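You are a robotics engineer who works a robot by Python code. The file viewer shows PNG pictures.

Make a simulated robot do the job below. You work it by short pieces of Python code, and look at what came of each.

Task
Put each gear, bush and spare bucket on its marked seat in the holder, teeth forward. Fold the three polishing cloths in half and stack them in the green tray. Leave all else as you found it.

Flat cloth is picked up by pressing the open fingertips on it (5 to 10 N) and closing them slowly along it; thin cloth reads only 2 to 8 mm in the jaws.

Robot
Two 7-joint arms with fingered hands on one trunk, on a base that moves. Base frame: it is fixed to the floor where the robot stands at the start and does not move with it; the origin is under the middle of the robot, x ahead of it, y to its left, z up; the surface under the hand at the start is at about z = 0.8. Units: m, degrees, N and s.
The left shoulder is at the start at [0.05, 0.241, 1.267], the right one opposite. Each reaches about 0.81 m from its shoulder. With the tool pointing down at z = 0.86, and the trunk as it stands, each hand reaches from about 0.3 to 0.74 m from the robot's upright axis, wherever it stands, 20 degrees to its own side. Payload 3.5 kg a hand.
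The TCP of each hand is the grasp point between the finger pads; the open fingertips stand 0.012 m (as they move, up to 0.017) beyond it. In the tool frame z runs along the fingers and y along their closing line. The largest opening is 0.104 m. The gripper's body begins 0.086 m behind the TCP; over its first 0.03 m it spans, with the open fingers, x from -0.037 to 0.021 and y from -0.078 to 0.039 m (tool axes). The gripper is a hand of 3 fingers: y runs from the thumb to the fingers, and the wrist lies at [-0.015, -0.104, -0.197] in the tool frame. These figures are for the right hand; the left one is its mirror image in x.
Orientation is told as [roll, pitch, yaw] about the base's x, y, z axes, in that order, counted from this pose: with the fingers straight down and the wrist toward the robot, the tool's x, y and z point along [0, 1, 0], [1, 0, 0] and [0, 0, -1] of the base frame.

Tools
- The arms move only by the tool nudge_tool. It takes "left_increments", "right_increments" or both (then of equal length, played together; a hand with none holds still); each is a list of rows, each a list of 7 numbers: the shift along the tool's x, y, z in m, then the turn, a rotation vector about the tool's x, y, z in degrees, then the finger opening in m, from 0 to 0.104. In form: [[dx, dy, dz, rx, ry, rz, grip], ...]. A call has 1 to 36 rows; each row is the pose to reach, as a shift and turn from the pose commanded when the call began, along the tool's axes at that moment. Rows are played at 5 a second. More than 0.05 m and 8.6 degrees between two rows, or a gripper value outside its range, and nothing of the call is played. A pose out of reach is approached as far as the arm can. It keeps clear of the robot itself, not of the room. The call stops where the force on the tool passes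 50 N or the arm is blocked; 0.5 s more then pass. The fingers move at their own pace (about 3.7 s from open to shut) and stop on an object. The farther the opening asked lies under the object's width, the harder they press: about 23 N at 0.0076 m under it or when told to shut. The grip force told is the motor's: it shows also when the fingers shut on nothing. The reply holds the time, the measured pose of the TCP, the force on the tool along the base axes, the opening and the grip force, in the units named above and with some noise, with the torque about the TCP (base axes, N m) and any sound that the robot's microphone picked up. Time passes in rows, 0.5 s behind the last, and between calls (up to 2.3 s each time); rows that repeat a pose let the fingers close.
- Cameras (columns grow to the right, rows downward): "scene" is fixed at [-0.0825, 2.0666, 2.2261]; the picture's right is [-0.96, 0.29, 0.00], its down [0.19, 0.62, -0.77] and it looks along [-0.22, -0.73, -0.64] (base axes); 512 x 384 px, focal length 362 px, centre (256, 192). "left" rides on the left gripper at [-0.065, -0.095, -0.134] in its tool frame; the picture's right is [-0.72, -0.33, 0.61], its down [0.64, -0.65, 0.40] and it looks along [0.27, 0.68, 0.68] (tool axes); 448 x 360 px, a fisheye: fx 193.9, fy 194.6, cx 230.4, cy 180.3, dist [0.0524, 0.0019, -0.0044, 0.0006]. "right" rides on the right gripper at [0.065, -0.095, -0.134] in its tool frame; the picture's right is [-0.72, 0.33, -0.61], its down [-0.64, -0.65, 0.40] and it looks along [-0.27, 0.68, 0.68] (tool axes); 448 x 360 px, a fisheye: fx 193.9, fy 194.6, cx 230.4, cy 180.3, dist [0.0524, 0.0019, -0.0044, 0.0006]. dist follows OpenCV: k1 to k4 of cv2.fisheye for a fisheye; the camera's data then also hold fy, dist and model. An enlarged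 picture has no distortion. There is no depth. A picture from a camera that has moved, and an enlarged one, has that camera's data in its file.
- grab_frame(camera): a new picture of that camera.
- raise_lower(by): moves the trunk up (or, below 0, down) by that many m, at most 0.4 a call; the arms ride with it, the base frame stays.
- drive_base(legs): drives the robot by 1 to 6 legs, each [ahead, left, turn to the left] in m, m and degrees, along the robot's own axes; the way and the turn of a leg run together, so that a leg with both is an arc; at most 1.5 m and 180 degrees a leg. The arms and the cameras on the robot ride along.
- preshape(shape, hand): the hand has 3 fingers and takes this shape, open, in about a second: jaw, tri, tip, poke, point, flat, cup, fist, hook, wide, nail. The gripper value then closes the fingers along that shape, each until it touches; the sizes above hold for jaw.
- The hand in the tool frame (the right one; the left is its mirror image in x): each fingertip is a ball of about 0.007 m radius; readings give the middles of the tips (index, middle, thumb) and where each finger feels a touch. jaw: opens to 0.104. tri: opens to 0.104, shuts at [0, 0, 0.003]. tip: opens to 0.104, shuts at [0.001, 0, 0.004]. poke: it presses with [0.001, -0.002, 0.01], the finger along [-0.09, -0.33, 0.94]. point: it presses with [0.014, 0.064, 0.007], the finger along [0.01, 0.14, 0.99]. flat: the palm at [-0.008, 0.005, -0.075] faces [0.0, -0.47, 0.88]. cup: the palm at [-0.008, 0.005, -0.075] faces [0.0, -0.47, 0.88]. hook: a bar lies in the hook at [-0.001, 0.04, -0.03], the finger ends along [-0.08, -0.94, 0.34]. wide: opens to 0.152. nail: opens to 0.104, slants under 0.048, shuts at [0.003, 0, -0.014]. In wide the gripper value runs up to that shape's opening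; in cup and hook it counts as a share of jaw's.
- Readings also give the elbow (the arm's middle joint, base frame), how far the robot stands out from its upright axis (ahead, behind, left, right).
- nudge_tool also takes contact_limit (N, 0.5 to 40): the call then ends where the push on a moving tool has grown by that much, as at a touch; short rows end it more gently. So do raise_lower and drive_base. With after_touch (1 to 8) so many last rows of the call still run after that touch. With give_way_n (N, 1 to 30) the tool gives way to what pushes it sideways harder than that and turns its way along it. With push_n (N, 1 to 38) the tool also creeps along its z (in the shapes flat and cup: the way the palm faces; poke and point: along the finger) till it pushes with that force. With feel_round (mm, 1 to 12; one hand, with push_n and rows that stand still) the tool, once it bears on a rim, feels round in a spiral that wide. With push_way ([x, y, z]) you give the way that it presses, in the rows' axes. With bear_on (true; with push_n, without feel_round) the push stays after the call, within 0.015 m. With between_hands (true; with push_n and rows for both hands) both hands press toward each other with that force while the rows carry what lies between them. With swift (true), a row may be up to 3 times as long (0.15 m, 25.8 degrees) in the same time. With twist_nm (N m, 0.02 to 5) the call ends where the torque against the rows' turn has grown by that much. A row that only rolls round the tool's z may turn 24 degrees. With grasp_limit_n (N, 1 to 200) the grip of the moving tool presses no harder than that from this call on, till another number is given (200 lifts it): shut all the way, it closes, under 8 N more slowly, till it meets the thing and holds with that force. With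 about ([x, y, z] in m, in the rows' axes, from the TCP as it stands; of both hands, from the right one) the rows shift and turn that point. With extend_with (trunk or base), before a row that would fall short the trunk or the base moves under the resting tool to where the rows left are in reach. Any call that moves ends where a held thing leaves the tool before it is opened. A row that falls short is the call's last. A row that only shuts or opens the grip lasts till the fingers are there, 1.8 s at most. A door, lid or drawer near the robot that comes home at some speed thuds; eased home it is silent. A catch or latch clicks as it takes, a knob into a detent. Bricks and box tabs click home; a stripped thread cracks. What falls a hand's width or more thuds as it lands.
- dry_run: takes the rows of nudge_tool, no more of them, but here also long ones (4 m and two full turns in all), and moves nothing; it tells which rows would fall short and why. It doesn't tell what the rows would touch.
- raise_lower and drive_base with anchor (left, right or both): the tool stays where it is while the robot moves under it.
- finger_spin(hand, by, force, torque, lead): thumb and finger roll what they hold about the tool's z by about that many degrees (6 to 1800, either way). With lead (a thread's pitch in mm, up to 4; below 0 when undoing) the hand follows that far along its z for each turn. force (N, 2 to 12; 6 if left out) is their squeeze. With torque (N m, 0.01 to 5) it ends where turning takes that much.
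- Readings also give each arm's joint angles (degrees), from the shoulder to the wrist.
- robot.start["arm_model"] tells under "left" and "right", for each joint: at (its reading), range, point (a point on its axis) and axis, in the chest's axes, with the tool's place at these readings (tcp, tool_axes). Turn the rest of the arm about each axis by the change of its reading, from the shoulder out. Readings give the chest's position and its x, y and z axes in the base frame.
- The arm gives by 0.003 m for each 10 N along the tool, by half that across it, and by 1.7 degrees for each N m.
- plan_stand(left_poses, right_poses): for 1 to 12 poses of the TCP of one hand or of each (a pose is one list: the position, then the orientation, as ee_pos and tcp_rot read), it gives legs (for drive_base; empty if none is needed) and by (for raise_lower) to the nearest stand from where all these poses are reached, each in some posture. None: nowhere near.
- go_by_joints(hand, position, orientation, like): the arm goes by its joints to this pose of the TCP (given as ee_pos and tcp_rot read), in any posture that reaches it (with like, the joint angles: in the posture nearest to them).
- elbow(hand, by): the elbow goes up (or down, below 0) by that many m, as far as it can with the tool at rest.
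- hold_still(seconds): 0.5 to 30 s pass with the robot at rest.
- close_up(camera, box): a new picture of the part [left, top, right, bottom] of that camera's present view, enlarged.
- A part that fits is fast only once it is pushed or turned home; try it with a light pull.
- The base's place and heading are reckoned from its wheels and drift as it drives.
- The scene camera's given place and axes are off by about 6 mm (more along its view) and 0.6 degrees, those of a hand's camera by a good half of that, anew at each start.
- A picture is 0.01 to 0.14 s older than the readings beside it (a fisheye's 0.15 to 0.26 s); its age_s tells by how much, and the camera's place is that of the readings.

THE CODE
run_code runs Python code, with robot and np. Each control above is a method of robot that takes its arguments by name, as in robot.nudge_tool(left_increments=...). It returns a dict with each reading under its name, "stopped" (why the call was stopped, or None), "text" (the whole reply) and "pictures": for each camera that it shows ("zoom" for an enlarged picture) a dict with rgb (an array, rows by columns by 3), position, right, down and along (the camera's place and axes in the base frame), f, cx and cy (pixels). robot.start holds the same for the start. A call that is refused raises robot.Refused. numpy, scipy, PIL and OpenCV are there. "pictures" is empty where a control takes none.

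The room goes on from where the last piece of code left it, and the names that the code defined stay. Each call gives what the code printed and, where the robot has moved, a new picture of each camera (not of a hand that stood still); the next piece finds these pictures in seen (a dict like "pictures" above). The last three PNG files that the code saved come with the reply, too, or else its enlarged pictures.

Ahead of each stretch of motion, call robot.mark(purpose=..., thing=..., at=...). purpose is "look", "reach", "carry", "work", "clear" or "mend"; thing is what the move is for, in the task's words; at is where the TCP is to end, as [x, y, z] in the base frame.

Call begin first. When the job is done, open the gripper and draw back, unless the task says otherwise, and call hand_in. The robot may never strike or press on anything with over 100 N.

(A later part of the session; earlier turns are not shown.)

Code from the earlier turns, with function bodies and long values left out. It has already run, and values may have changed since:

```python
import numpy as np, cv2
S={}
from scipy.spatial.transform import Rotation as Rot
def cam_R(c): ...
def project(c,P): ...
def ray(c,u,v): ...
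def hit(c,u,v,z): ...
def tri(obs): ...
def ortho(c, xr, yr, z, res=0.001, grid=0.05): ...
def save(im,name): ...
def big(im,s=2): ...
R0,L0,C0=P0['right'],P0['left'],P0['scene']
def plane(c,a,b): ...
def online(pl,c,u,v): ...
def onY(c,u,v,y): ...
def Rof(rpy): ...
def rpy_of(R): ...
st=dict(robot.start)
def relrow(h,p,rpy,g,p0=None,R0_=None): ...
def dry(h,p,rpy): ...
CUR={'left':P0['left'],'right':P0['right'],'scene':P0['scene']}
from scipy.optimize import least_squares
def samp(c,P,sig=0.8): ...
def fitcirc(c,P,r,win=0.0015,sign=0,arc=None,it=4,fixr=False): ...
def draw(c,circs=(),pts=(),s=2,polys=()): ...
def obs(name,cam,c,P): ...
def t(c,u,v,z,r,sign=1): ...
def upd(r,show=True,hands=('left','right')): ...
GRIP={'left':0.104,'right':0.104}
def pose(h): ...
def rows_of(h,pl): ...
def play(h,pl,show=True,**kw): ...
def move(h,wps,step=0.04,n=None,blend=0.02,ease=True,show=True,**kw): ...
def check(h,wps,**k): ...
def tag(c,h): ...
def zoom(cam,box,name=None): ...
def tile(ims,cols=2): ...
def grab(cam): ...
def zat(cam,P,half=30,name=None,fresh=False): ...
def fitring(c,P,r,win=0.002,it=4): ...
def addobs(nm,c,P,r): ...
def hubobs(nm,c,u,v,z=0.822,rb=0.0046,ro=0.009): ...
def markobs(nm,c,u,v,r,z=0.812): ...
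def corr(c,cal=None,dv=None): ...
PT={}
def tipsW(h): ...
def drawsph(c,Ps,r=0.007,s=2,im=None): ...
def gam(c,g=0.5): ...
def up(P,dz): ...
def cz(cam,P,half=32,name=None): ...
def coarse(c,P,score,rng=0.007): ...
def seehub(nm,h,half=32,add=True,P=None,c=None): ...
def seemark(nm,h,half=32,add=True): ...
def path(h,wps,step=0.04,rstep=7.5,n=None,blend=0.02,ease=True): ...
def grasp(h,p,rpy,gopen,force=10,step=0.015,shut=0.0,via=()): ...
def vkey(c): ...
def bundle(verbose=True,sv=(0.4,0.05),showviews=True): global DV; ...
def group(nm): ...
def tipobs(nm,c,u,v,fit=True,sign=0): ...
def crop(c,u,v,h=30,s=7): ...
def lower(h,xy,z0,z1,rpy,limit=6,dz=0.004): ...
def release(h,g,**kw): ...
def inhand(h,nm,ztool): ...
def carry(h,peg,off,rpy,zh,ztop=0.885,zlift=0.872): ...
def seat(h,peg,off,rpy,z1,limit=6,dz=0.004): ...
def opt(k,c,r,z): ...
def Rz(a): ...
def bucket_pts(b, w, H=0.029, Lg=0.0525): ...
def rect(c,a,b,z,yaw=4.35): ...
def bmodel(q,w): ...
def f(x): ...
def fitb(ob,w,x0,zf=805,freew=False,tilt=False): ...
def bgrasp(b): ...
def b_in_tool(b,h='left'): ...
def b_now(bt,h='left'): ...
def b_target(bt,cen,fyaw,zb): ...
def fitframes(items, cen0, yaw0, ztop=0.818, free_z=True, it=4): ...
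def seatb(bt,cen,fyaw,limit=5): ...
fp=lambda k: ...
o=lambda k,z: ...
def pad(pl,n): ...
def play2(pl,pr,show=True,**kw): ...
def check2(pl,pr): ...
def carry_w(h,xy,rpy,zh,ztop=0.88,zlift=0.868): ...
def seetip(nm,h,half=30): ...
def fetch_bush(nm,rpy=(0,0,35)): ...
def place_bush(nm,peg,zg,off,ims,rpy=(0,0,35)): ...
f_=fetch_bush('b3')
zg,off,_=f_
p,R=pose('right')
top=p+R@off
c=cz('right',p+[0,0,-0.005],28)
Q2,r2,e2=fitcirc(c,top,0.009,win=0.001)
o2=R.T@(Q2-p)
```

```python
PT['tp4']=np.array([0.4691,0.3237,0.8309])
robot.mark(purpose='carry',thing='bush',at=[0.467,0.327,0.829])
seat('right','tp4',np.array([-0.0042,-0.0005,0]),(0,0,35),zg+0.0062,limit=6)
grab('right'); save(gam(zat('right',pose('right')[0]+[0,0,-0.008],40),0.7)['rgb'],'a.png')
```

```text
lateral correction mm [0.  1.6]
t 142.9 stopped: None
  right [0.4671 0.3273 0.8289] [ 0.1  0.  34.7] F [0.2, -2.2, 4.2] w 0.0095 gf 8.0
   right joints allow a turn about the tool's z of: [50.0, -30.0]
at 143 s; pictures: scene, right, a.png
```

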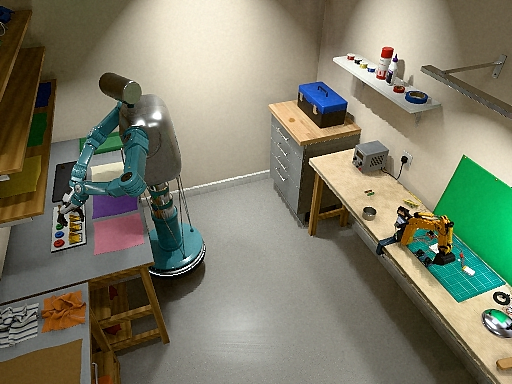

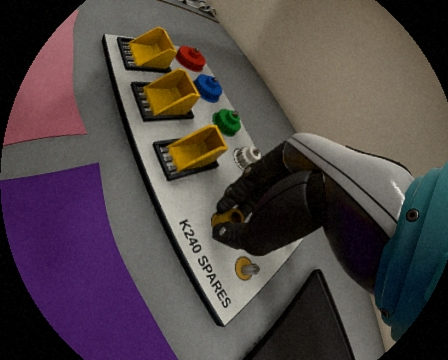

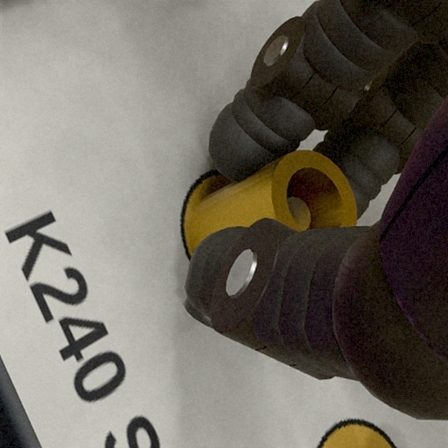

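```python
def place_bush(nm,peg,zg,off,ims,rpy=(0,0,35)):
    h='right'; xy=PT[peg][:2]-(Rof(rpy)@np.r_[off[:2],0])[:2]
    robot.mark(purpose='carry',thing='bush',at=list(xy)+[0.829])
    move(h,carry_w(h,xy,rpy,0.866),blend=0.015)
    grab(h); p,R=pose(h); c=cz(h,p+[0,0,-0.012],34)
    top,r2,e2=fitcirc(c,p+R@off,0.009,win=0.0012); off2=R.T@(top-p); print('in hand',off2.round(4),round(r2*2000,2),round(e2,2))
    Q,im2,e=seetip(peg,h)
    ims=ims+[draw(c,[(top,0.009),(top+R@np.array([0,0,0.0237]),0.009),(Q,0.003)],s=1)]
    ok=np.linalg.norm(off2-off)<0.0012 and e2<0.15 and e<0.1 and np.linalg.norm(Q-PT[peg])<0.003
    if ok:
        cp=corr(CUR[h])['position']; PT[peg]=Q-0.004*np.r_[(Q-cp)[:2],0]
        seat(h,peg,(off+off2)/2,rpy,zg+0.0062,limit=6)
        grab(h); ims.append(gam(zat(h,pose(h)[0]+[0,0,-0.008],40),0.7))
    save(tile(ims,4),'a.png'); print('lowered' if ok else 'NOT lowered')
print(dry('right',(0.579,-0.151,0.822),(0,0,22)).split('\n')[0])
f_=fetch_bush('b4',(0,0,22))
if f_ and 0.006<st['right_grip_width']<0.014: place_bush('b4','tp3',*f_,rpy=(0,0,25))
```

```text
every row is in reach
t 145.1 stopped: None
  right [0.467  0.3274 0.8293] [ 0.2  0.1 34.6] F [0.1, 0.3, 0.1] w 0.0297 gf 0.2
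   right joints allow a turn about the tool's z of: [50.0, -30.0]
t 148.8 stopped: None
  right [ 0.5804 -0.1503  0.8493] [-0.1  0.  22.1] F [0.2, 0.0, -0.3] w 0.0297 gf 0.0
   right joints allow a turn about the tool's z of: [0.0, 0.0]
b4 [ 0.582  -0.1543  0.8287] d [ 2.9 -1.1] 11.88 18.22 0.02 0.04
t 151.6 stopped: None
  right [ 0.5822 -0.1512  0.8218] [-0.1  0.  22.1] F [-0.1, -0.4, 0.6] w 0.0073 gf 5.5
   right joints allow a turn about the tool's z of: [0.0, 0.0]
[[0.006, 0.0113, 0.0053], [-0.0108, 0.0124, 0.0036], [-0.0007, -0.0125, 0.0034]]
b4 [ 0.5843 -0.1543  0.8287] d [ 1.2 -0.8] 11.91 18.27 0.04 0.09
in tool [-0.0037  0.0008 -0.0069] touch [[0.0032, 0.0082, 0.0046], [-0.0077, 0.0073, 0.0033], [-0.0009, -0.0082, 0.0045]]
t 155.0 stopped: None
  right [0.47   0.2749 0.8666] [ 0.1 -0.1 24.8] F [1.1, 0.1, 0.4] w 0.007 gf 5.5
   right joints allow a turn about the tool's z of: [80.0, -100.0]
in hand [-0.0039  0.0009 -0.0069] 17.81 0.09
tp3 [0.4731 0.2723 0.8309] [0.6 0.2] 5.95 0.03
lateral correction mm [0.3 0.5]
t 157.4 stopped: None
  right [0.4708 0.276  0.8299] [ 0.1 -0.2 25.4] F [0.4, -0.3, 3.4] w 0.007 gf 6.2
   right joints allow a turn about the tool's z of: [70.0, -40.0]
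lowered
at 157 s; pictures: scene, right, a.png
```

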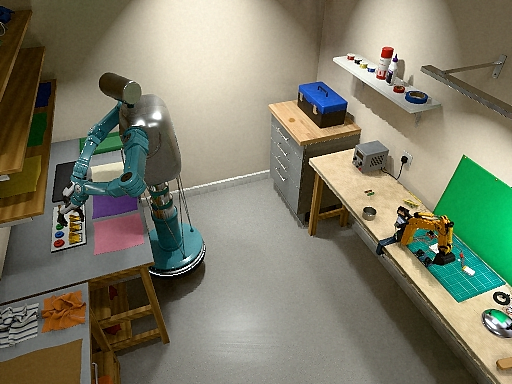

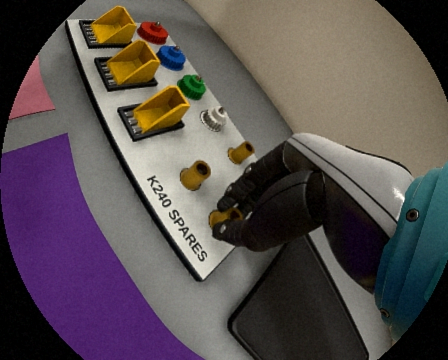

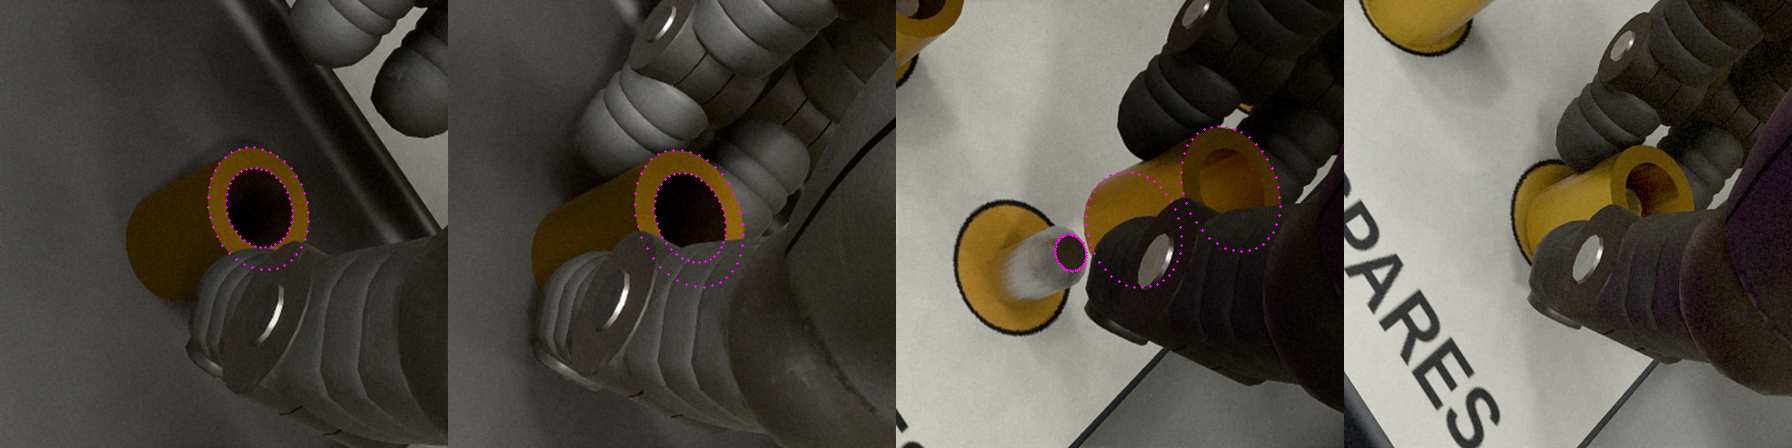

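```python
grab('scene')
sc=S['s_all']
save(ortho(sc,(0.05,0.65),(-0.2,0.85),0.8,0.0007,0.05),'a.png')
print('leg foot',hit(C0,497/3,1027/3,0).round(3),'top corner',hit(C0,462/3,790/3,0.8).round(3))
def base_now():
    x,y,a=st['robot x, y, heading']; return np.array([x,y,0.]),a
def rel2w(p,yaw):
    b,a=base_now(); return b+Rz(a)@np.array(p),(0,0,yaw+a)
def pair(cen,yaw,s,roll=0):
    v=Rz(yaw)@np.array([0,s/2,0]); return (np.array(cen)+v,(roll*-1,0,yaw)),(np.array(cen)-v,(roll,0,yaw))
def dry2(seq,s):
    Ls=[];Rs=[]
    for cen,yaw in seq:
        c,rp=rel2w(cen,yaw); (pl,rl),(pr,rr)=pair(c,rp[2],s)
        Ls.append(relrow('left',pl,rl,0.0)); Rs.append(relrow('right',pr,rr,0.0))
    return [l[:260] for l in robot.dry_run(left_increments=Ls,right_increments=Rs)['text'].split('\n') if 'fingertips' not in l]
for s in (0.16,0.18,0.20):
    print(s,dry2([((0.45,0,0.9),0),((0.45,0,0.812),0),((0.45,0,0.97),0)],s))
for s in (0.18,0.20):
  for cen,yaw in [((0.48,-0.047),-44.5),((0.48,0.0),-39.5),((0.49,0.04),-34.5)]:
    d=Rz(yaw)@np.array([0.06,0,0]); c=np.r_[cen,0]
    print(s,cen,yaw,dry2([((0.45,0,0.97),0),(c-d+[0,0,0.97],yaw),(c-d+[0,0,0.93],yaw),(c+d+[0,0,0.83],yaw),(c+d+[0,0,0.92],yaw)],s))
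```

```text
leg foot [0.135 0.792 0.   ] top corner [0.069 0.821 0.8  ]
0.16 ['every row is in reach']
0.18 ['every row is in reach']
0.2 ['every row is in reach']
0.18 (0.48, -0.047) -44.5 ['every row is in reach']
0.18 (0.48, 0.0) -39.5 ['every row is in reach']
0.18 (0.49, 0.04) -34.5 ['every row is in reach']
0.2 (0.48, -0.047) -44.5 ['every row is in reach']
0.2 (0.48, 0.0) -39.5 ['every row is in reach']
0.2 (0.49, 0.04) -34.5 ['every row is in reach']
at 157 s; pictures: scene, a.png
```

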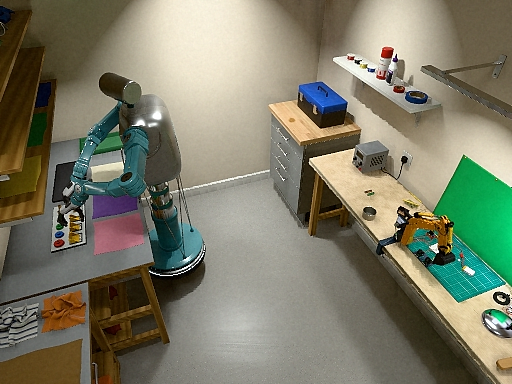

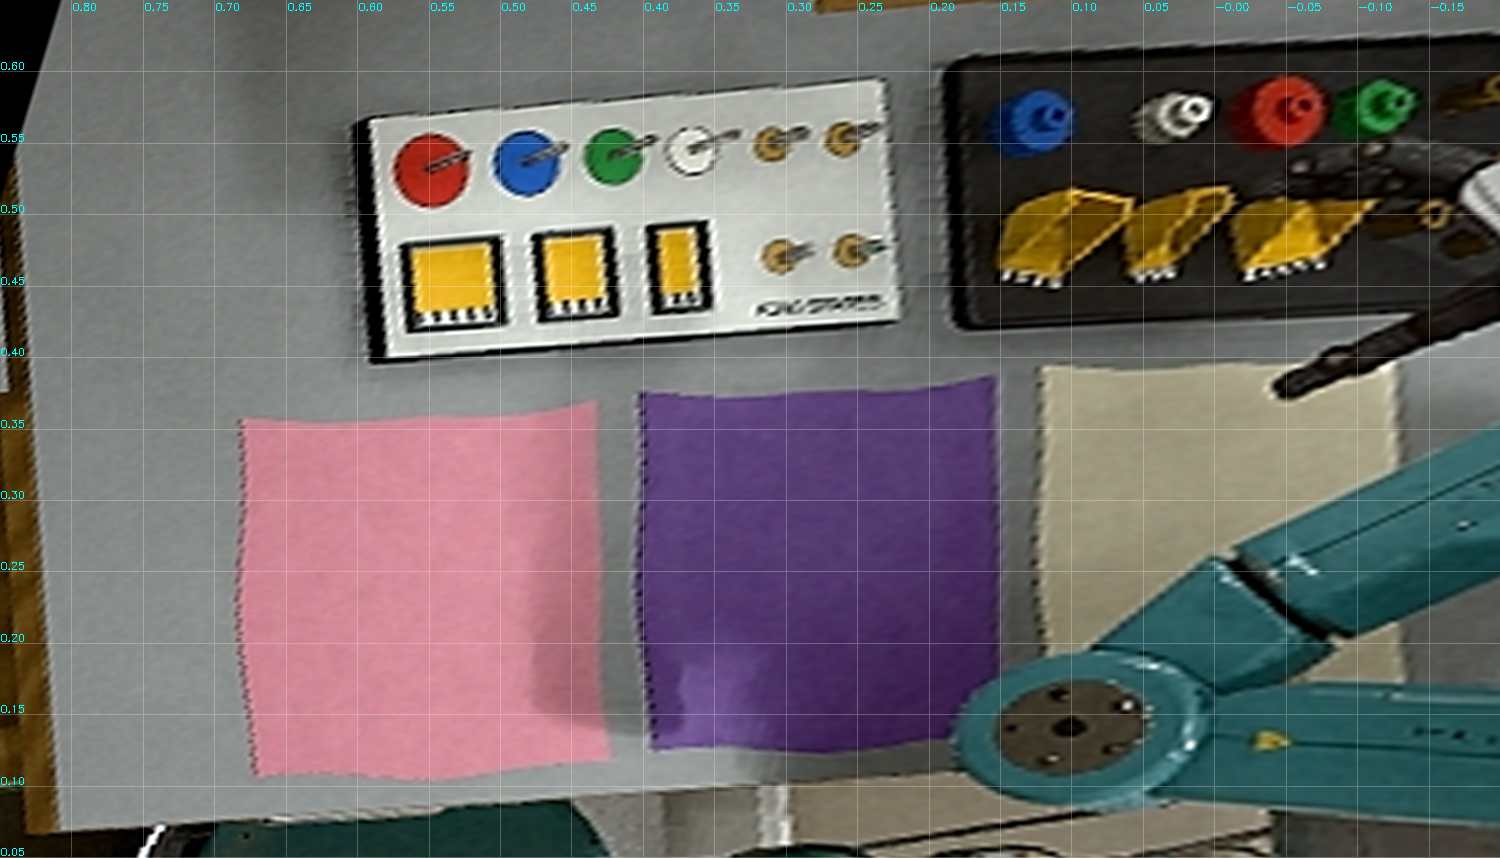

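```python
p,R=pose('right')
robot.mark(purpose='clear',thing='bush',at=[0.455,0.24,0.91])
release('right',0.031)
move('right',[([p[0],p[1],0.875],(0,0,25),0.031),([0.46,0.22,0.92],(0,0,10),0.05)],blend=0.015)
def drive_to(x,y,a,show=True,**kw):
    b,a0=base_now(); d=Rz(a0).T@(np.array([x,y,0])-b)
    r=robot.drive_base(legs=[[float(d[0]),float(d[1]),float(a-a0)]],**kw); upd(r,show); print('base',st['robot x, y, heading']); return r
robot.mark(purpose='reach',thing='purple polishing cloth',at=[0.256,0.194,0.89])
drive_to(-0.184,0.278,0)
print(st['left_joint angles'],st['left_elbow'],st['right_joint angles'],st['right_elbow'])
```

```text
t 158.7 stopped: None
  right [0.4705 0.2756 0.8285] [ 0.1 -0.1 25.3] F [0.0, -0.2, 0.6] w 0.0318 gf 0.0
   right joints allow a turn about the tool's z of: [70.0, -40.0]
t 160.3 stopped: None
  right [0.4599 0.2201 0.9207] [-0.3 -0.2 10.1] F [0.9, 0.3, -0.6] w 0.0486 gf 0.1
   right joints allow a turn about the tool's z of: [110.0, -140.0]
t 162.2 stopped: None
  left [0.2288 0.6637 0.9712] [ 0.5 -0.1  0.4] F [-0.2, 0.0, -0.1] w 0.0584 gf 0.1
  right [0.2812 0.2847 0.9208] [-0.3 -0.2 10.5] F [0.3, -0.1, 0.4] w 0.0486 gf 0.1
base [-0.1813, 0.2736, 0.2]
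[54.2, 88.9, -70.3, 125.0, 46.2, -47.5, 53.9] [-0.102, 0.817, 1.253] [61.4, 16.0, -81.2, 102.1, 23.1, -83.5, 72.1] [0.119, -0.021, 1.107]
at 162 s; pictures: scene, right, left
```

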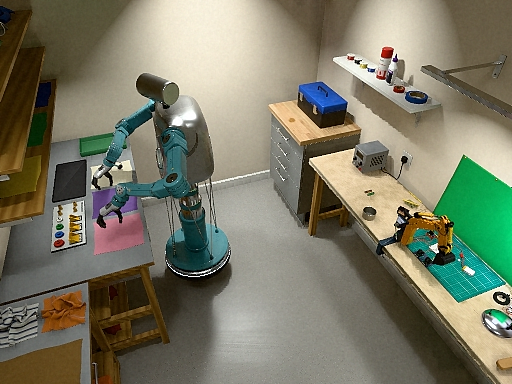

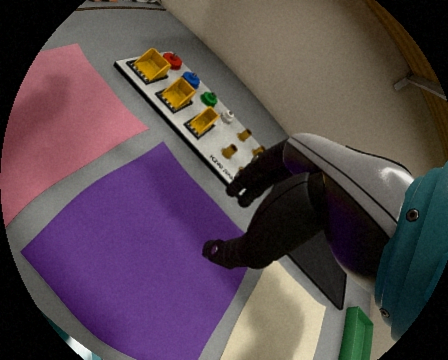

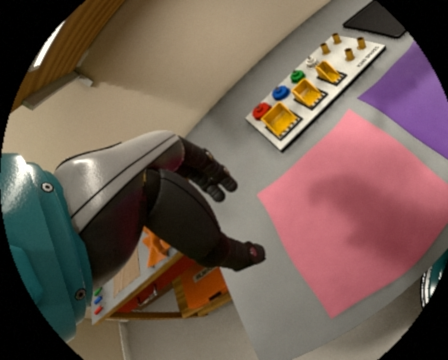

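```python
grab('left');grab('right');grab('scene')
S['rc1']=CUR['right'];S['lc1']=CUR['left']
save(np.vstack([ortho(corr(CUR['right']),(0.08,0.45),(-0.15,0.75),0.801,0.0006,0.05),ortho(corr(CUR['left']),(0.08,0.45),(-0.15,0.75),0.801,0.0006,0.05)]),'a.png')
z1=cz('left',(0.50,0.32,0.82),32); z2=cz('left',(0.49,0.5,0.82),40); save(tile([big(z1['rgb']),big(z2['rgb'])]),'b.png')
AM=robot.start['arm_model']
def fk(h,q):
    m=AM[h]; R=np.eye(3); t=np.zeros(3); pts=[]
    for i in range(7):
        pt=R@np.array(m['point'][i])+t; ax=R@np.array(m['axis'][i]); pts.append(pt)
        Ri=Rot.from_rotvec(ax/np.linalg.norm(ax)*np.radians(q[i]-m['at'][i])).as_matrix()
        R=Ri@R; t=Ri@(t-pt)+pt
    Cx=np.array(st['chest axes']).T; cp=np.array(st['chest position'])
    return cp+Cx@(R@np.array(m['tcp'])+t),Cx@R@np.array(m['tool_axes']).T,[cp+Cx@p for p in pts]
def ik(h,p,rpy,q0,ez=None):
    lo,hi=np.array(AM[h]['range']).T
    def f(q):
        P,R,pts=fk(h,q); r=list((P-p)*1000)+list(Rot.from_matrix(R.T@Rof(rpy)).as_rotvec(degrees=True)*3)+list((q-q0)*0.005)
        if ez is not None: r.append((pts[3][2]-ez)*30)
        return r
    s=least_squares(f,np.clip(q0,lo+1,hi-1),bounds=(lo,hi)); P,R,pts=fk(h,s.x)
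    return s.x.round(1),np.linalg.norm(P-p).round(4),pts[3].round(3)
print(fk('left',st['left_joint angles'])[0],st['left_ee_pos'])
for ez in (1.02,1.06,1.1): print(ik('left',np.array([0.252,0.374,0.87]),(0,0,2.5),np.array([30,25,-40,110,20,-80,40.]),ez))
```

```text
[0.22868548 0.66398488 0.97086921] [0.2288, 0.6637, 0.9712]
(array([ 30.9,  25. , -56.5, 113. ,   3.4, -87.5,  61.6]), np.float64(0.0), array([0.006, 0.621, 1.02 ]))
(array([ 43.5,  30.4, -71.6, 113. ,  10.5, -85.9,  74.8]), np.float64(0.0), array([0.045, 0.645, 1.059]))
(array([ 55.7,  32.5, -85.9, 113. ,  16.2, -83.2,  85.9]), np.float64(0.0), array([0.077, 0.654, 1.099]))
at 162 s; pictures: a.png, b.png
```

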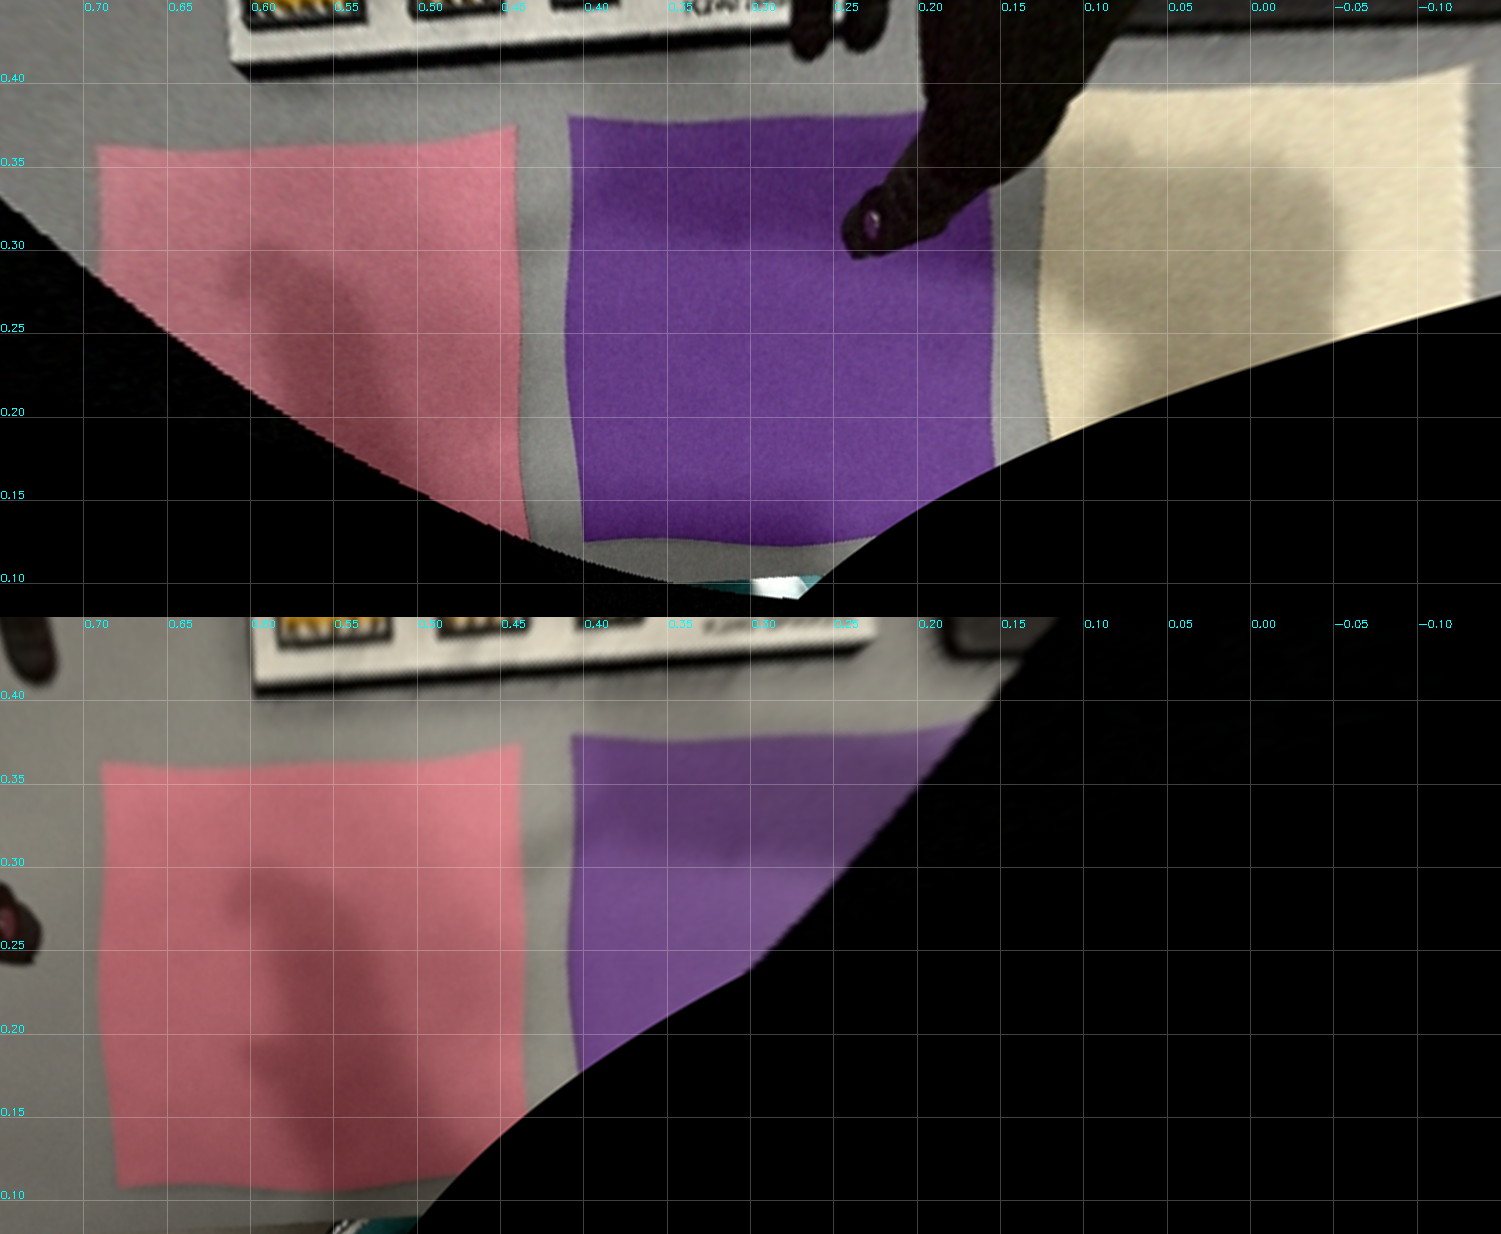

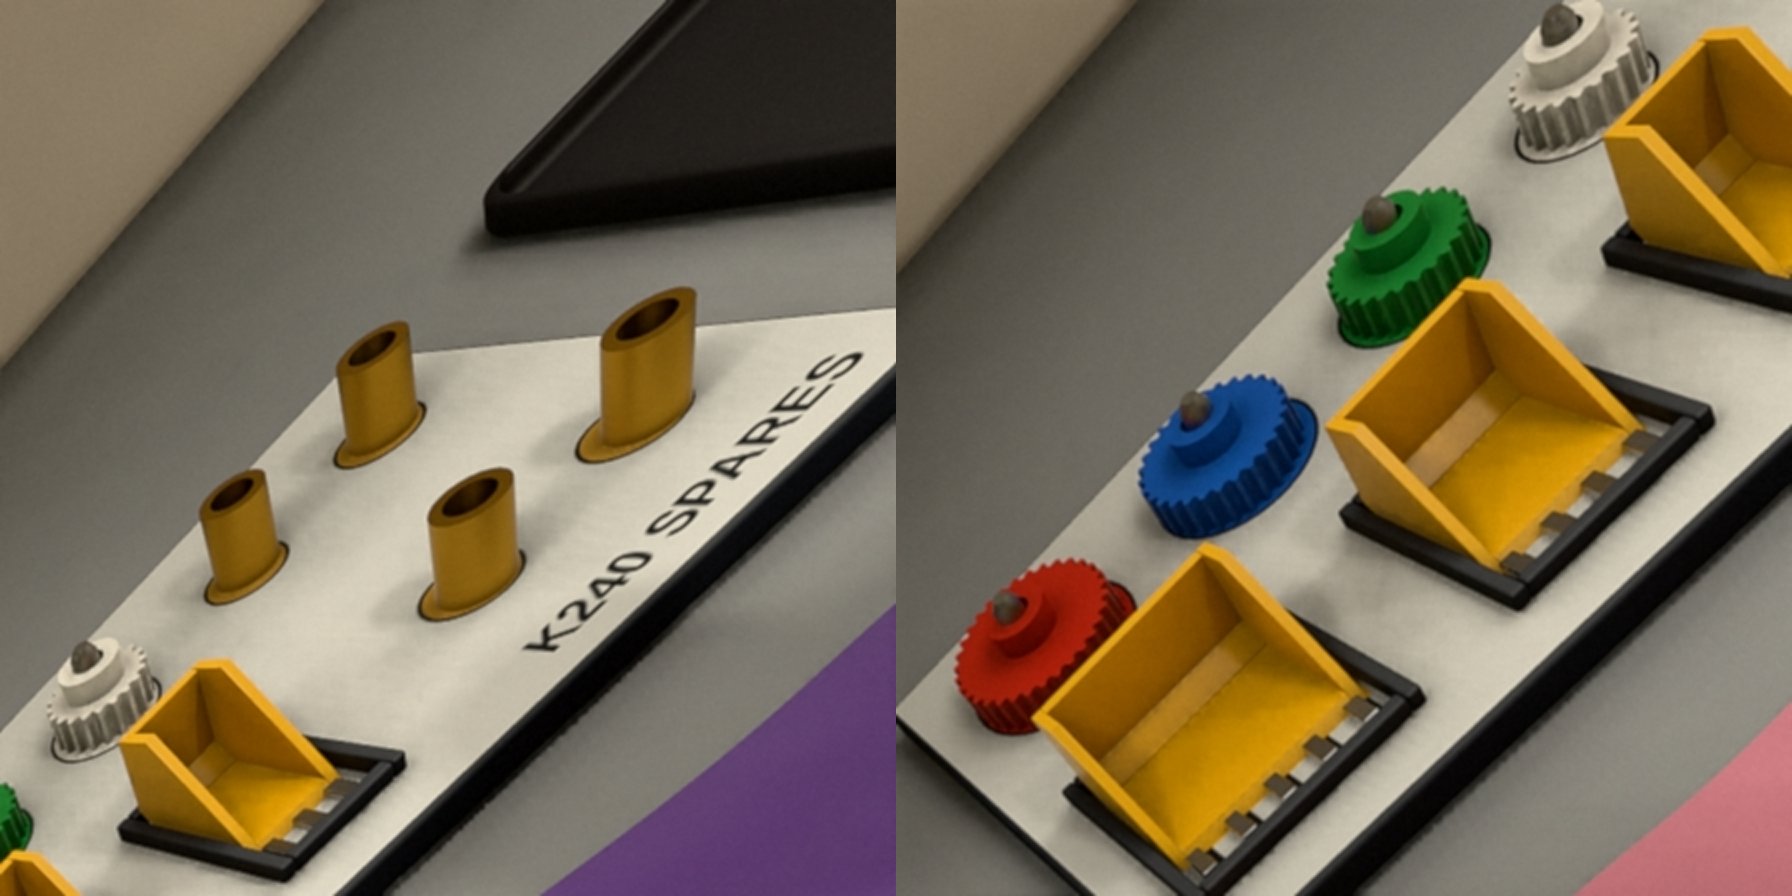

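```python
SP=0.175
cen=np.array([0.256,0.282,0.86]); yw=2.0
(pL,rL),(pR,rR)=pair(cen,yw,SP)
robot.mark(purpose='reach',thing='purple polishing cloth',at=[pR[0],pR[1],0.812])
move('right',[(pR+[0,0.01,0.02],rR,0.056),(pR,rR,0.056)])
robot.mark(purpose='reach',thing='purple polishing cloth',at=[pL[0],pL[1],0.812])
r=robot.go_by_joints(hand='left',position=[float(x) for x in pL+[0,0,0.01]],orientation=[0,0,yw],like=[38,28,-65,113,7,-87,68]); upd(r)
print(st['left_joint angles'],st['left_elbow'],st['right_joint angles'],st['right_elbow'])
```

```text
t 163.8 stopped: None
  right [0.2593 0.1944 0.8597] [-0.1 -0.1  1.9] F [0.2, 0.3, 0.1] w 0.0536 gf 0.0
   right joints allow a turn about the tool's z of: [110.0, -60.0]
t 166.2 stopped: None
  left [0.2521 0.3695 0.8697] [ 0.2 -0.1  1.9] F [-0.5, -0.2, -0.1] w 0.0584 gf 0.0
  right [0.2593 0.1945 0.8598] [-0.1 -0.1  1.9] F [1.0, 0.5, -0.1] w 0.0536 gf 0.1
[35.6, 26.7, -62.5, 112.6, 5.8, -87.1, 66.4] [0.022, 0.629, 1.033] [53.0, 29.8, -83.4, 109.1, 14.8, -79.9, 80.2] [0.076, -0.09, 1.086]
at 166 s; pictures: scene, right, left
```

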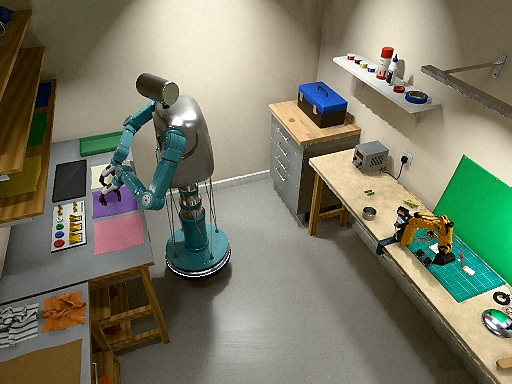

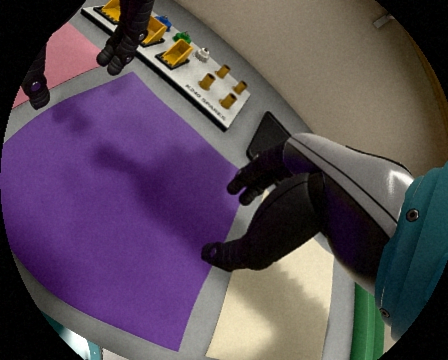

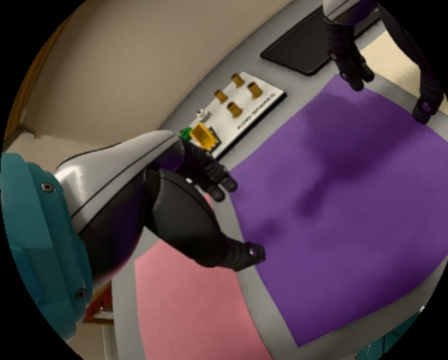

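```python
def pinch(cen,yw,g0=0.05,F=7):
    (pL,rL),(pR,rR)=pair([cen[0],cen[1],0.8145],yw,SP)
    wl=[(pL+[0,0,0.012],rL,g0),(pL,rL,g0)]; wr=[(pR+[0,0,0.012],rR,g0),(pR,rR,g0)]
    n=max(len(path('left',wl,step=0.025)),len(path('right',wr,step=0.025)))
    play2(path('left',wl,n=n,blend=0.008),path('right',wr,n=n,blend=0.008))
    gs=[g0]*5+list(np.arange(g0-0.005,0.012,-0.005))+[0.0,0.0,0.0]
    rows=[[0,0,0,0,0,0,float(g)] for g in gs]
    r=robot.nudge_tool(left_increments=rows,right_increments=rows,push_n=F,grasp_limit_n=20); GRIP['left']=GRIP['right']=0.0
    upd(r)
    for h in ('left','right'): print(h,st[h+'_fingertips'],st.get(h+'_touch'))
robot.mark(purpose='reach',thing='purple polishing cloth',at=[0.259,0.1945,0.812])
pinch(cen,yw)
grab('left');grab('right')
save(tile([big(gam(zat('left',pose('left')[0],55),0.7)['rgb']),big(gam(zat('right',pose('right')[0],55),0.7)['rgb'])]),'a.png')
```

```text
t 167.5 stopped: None
  left [0.2529 0.3691 0.8148] [-0.3  0.   1.9] F [-0.3, 0.0, 0.7] w 0.0497 gf 0.1
  right [0.2592 0.1942 0.8142] [-0.1 -0.1  1.9] F [0.5, 1.0, 0.3] w 0.05 gf 0.1
   left joints allow a turn about the tool's z of: [220.0, -80.0] | right joints allow a turn about the tool's z of: [140.0, -60.0]
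t 174.6 stopped: None
  left [0.2531 0.3681 0.8109] [-0.3 -0.1  1.8] F [-2.0, -0.5, 7.1] w 0.0 gf 20.2
  right [0.2594 0.1944 0.8117] [ 0.1 -0.1  1.8] F [2.5, -1.4, 6.9] w 0.0 gf 19.9
   left joints allow a turn about the tool's z of: [210.0, -80.0] | right joints allow a turn about the tool's z of: [140.0, -60.0]
left [[-0.0067, -0.0007, 0.0038], [0.0122, 0.0027, 0.0029], [0.0033, 0.0016, 0.0017]] [[-0.0059, 0.0195, 0.0043], [0.0104, 0.0202, 0.0044], [0.0003, -0.0223, 0.0034]]
right [[0.0049, 0.0022, 0.0041], [-0.0101, 0.0082, 0.0035], [-0.0029, -0.0005, 0.0016]] [[0.003, 0.0079, 0.0043], [-0.0076, 0.0081, 0.0041], [-0.0011, -0.0072, 0.004]]
at 175 s; pictures: scene, right, left, a.png
```

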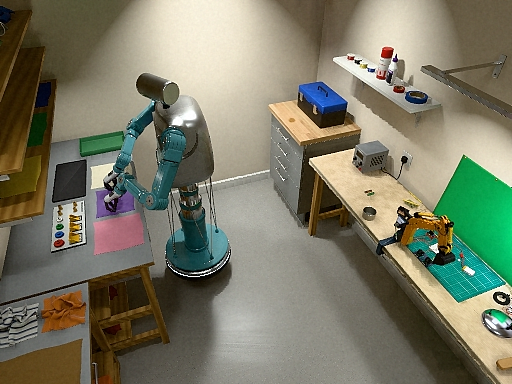

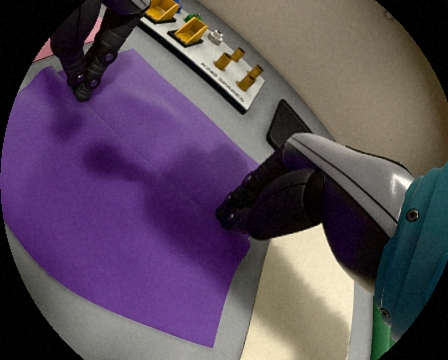

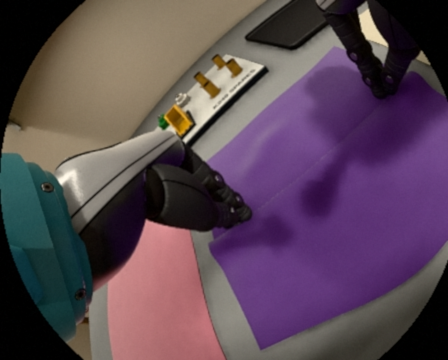

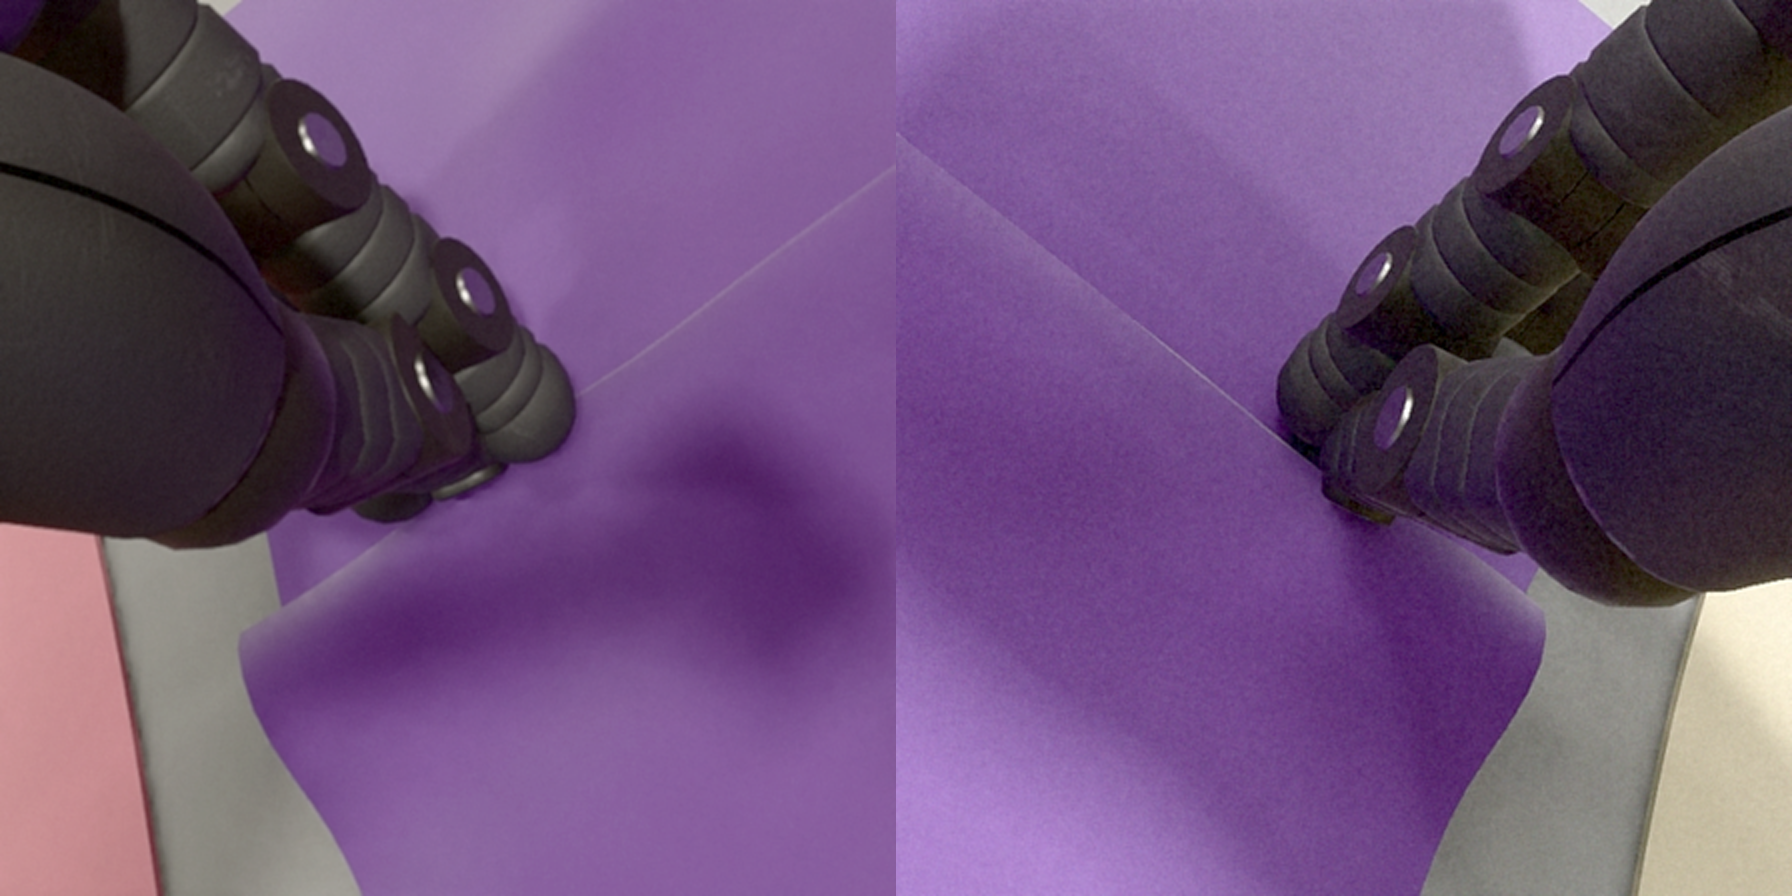

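```python
grab('scene')
a=zat('left',pose('right')[0],30); b=zat('right',pose('left')[0],30); c=zat('scene',(0.255,0.28,0.81),28)
save(tile([big(gam(a,0.6)['rgb']),big(gam(b,0.6)['rgb'])]),'a.png'); save(big(gam(c,0.7)['rgb']),'b.png')
save(np.hstack([ortho(corr(CUR['left']),(0.08,0.45),(0.1,0.47),0.801,0.0006,0.05),ortho(corr(CUR['right']),(0.08,0.45),(0.1,0.47),0.801,0.0006,0.05)]),'c.png')
```

```text
at 175 s; pictures: a.png, b.png, c.png
```

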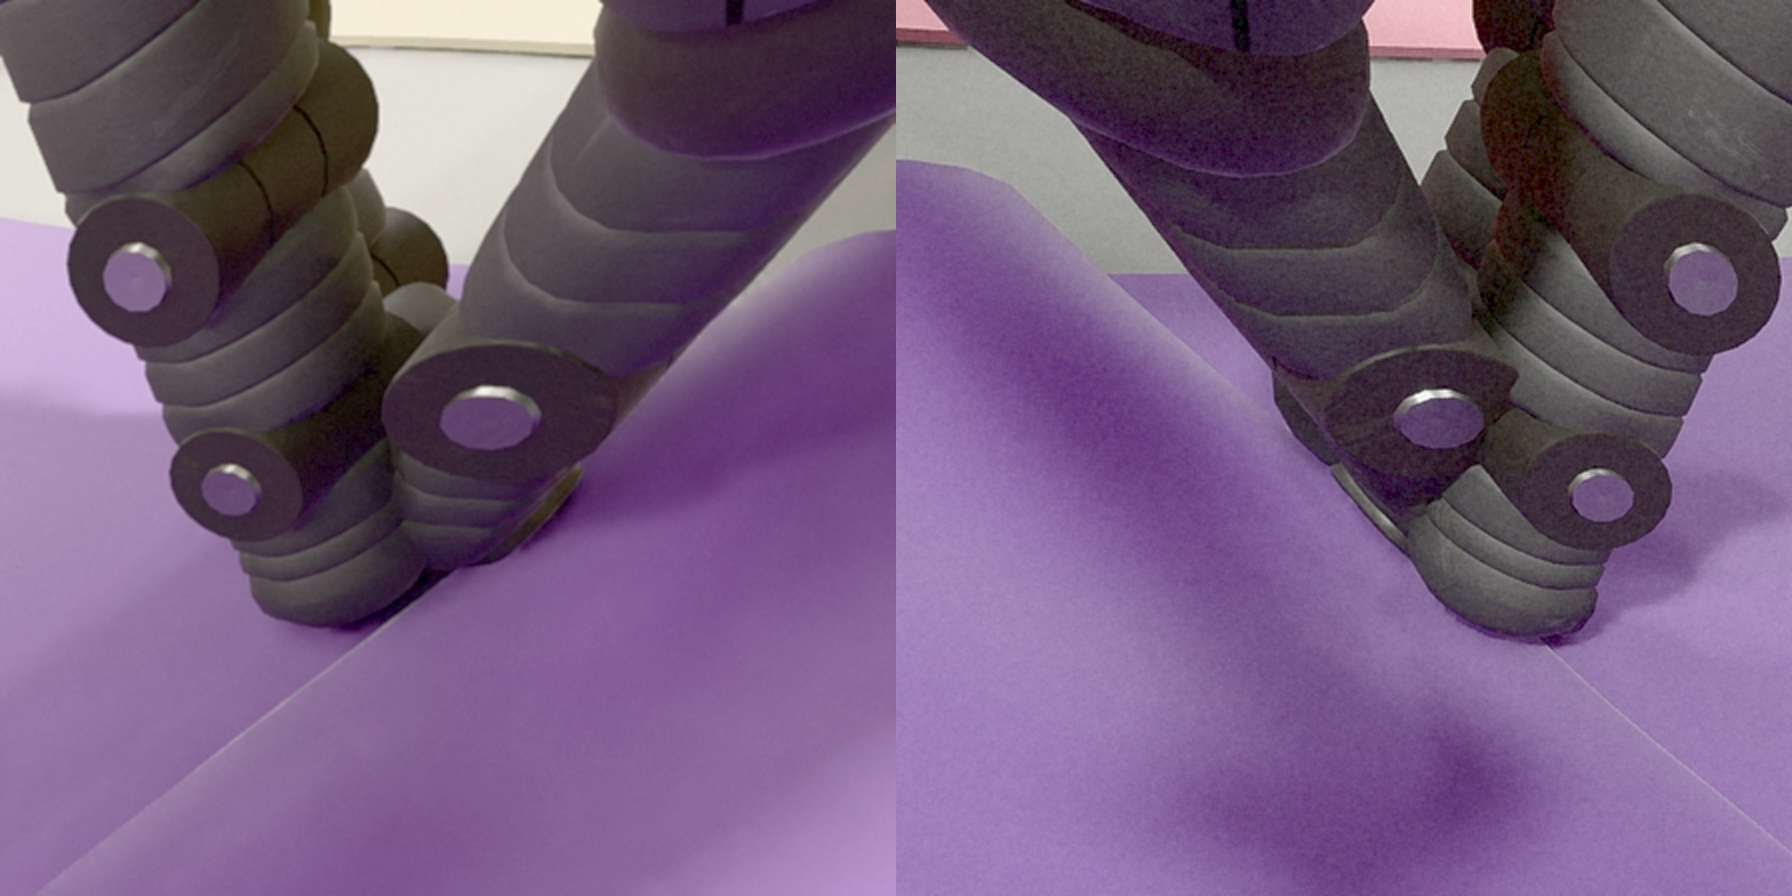

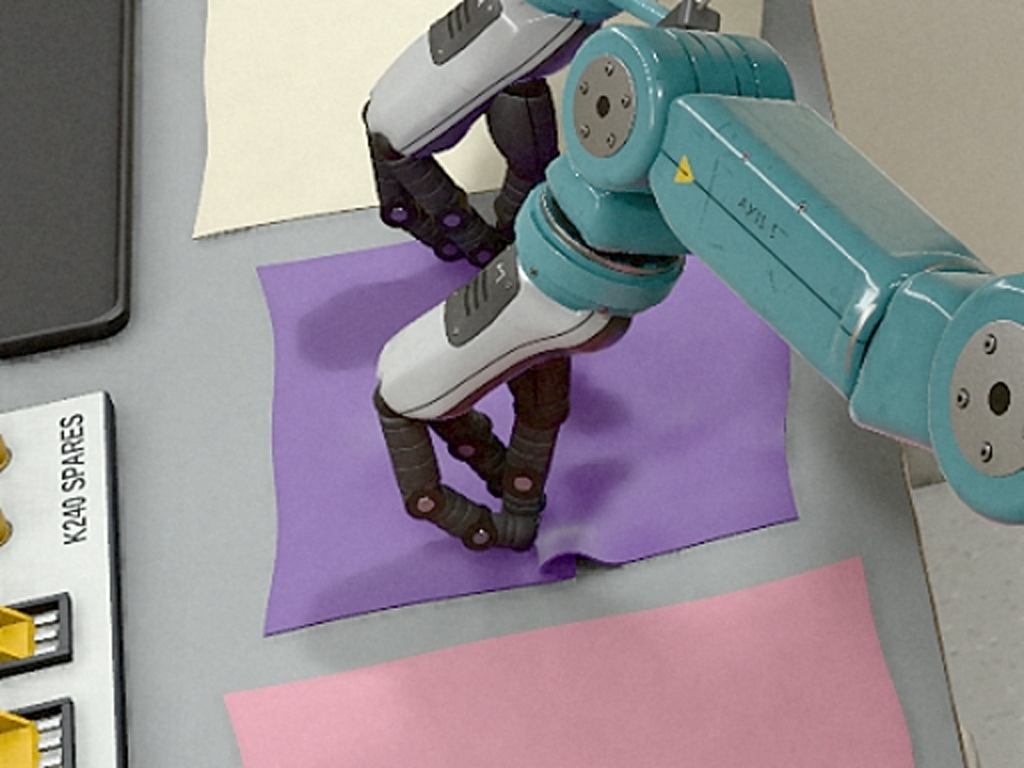

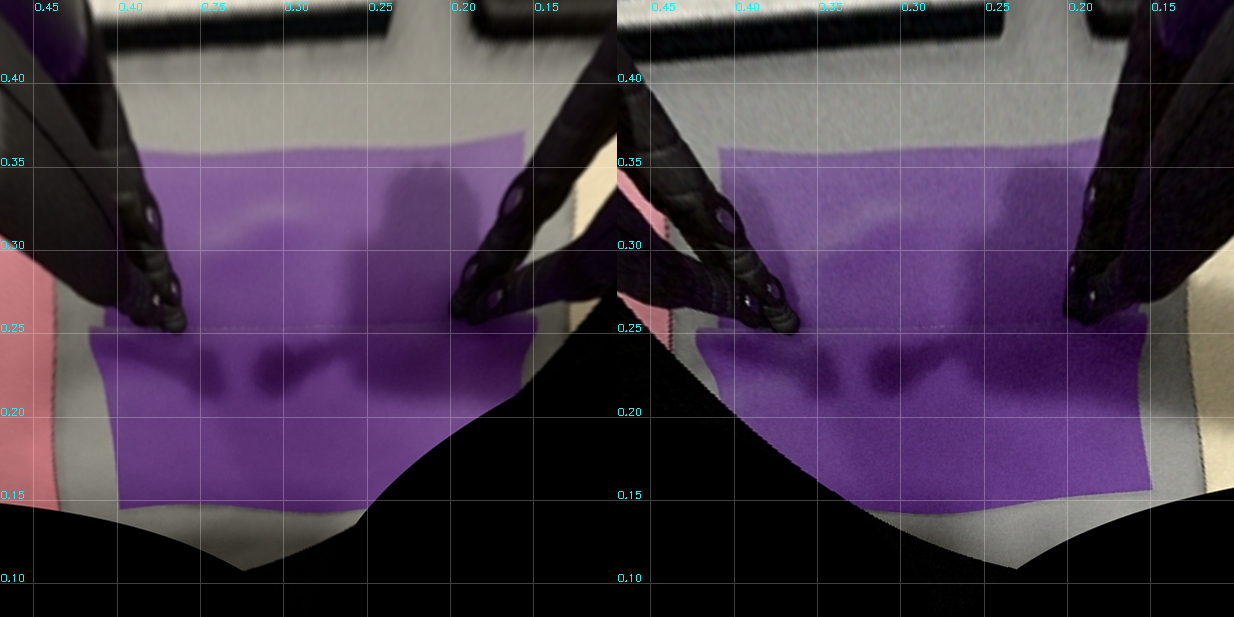

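```python
def lift2(dz,n,g=0.0,**kw):
    out=[]
    for h in ('left','right'):
        p,R=pose(h); out.append(path(h,[(p+[0,0,dz],None,g)],n=n))
    return play2(*out,**kw)
robot.mark(purpose='work',thing='purple polishing cloth',at=[0.259,0.1945,0.845])
lift2(0.034,6)
for h in ('left','right'): print(h,st[h+'_fingertips'],st.get(h+'_touch'))
grab('scene');grab('left');grab('right')
c=zat('scene',(0.255,0.28,0.81),28); save(big(gam(c,0.7)['rgb']),'b.png')
```

```text
t 176.3 stopped: None
  left [0.2538 0.3692 0.8418] [-0.3  0.   1.9] F [0.3, 0.2, -0.5] w 0.0 gf 2.7
  right [0.2589 0.1948 0.8425] [0.1 0.2 1.9] F [0.4, 0.0, -0.6] w 0.0 gf 3.1
   left joints allow a turn about the tool's z of: [220.0, -60.0] | right joints allow a turn about the tool's z of: [60.0, -60.0]
left [[-0.0069, -0.0002, 0.0031], [0.0115, 0.0061, 0.0049], [0.0032, 0.0001, 0.0]] [[-0.0059, 0.0195, 0.0043], [0.0104, 0.0202, 0.0044], [0.0003, -0.0223, 0.0034]]
right [[0.0068, 0.0022, 0.0035], [-0.011, 0.0107, 0.0042], [-0.0031, -0.0016, 0.001]] [[0.003, 0.0079, 0.0043], [-0.0076, 0.0081, 0.0041], [-0.0011, -0.0072, 0.004]]
at 176 s; pictures: scene, right, left, b.png
```

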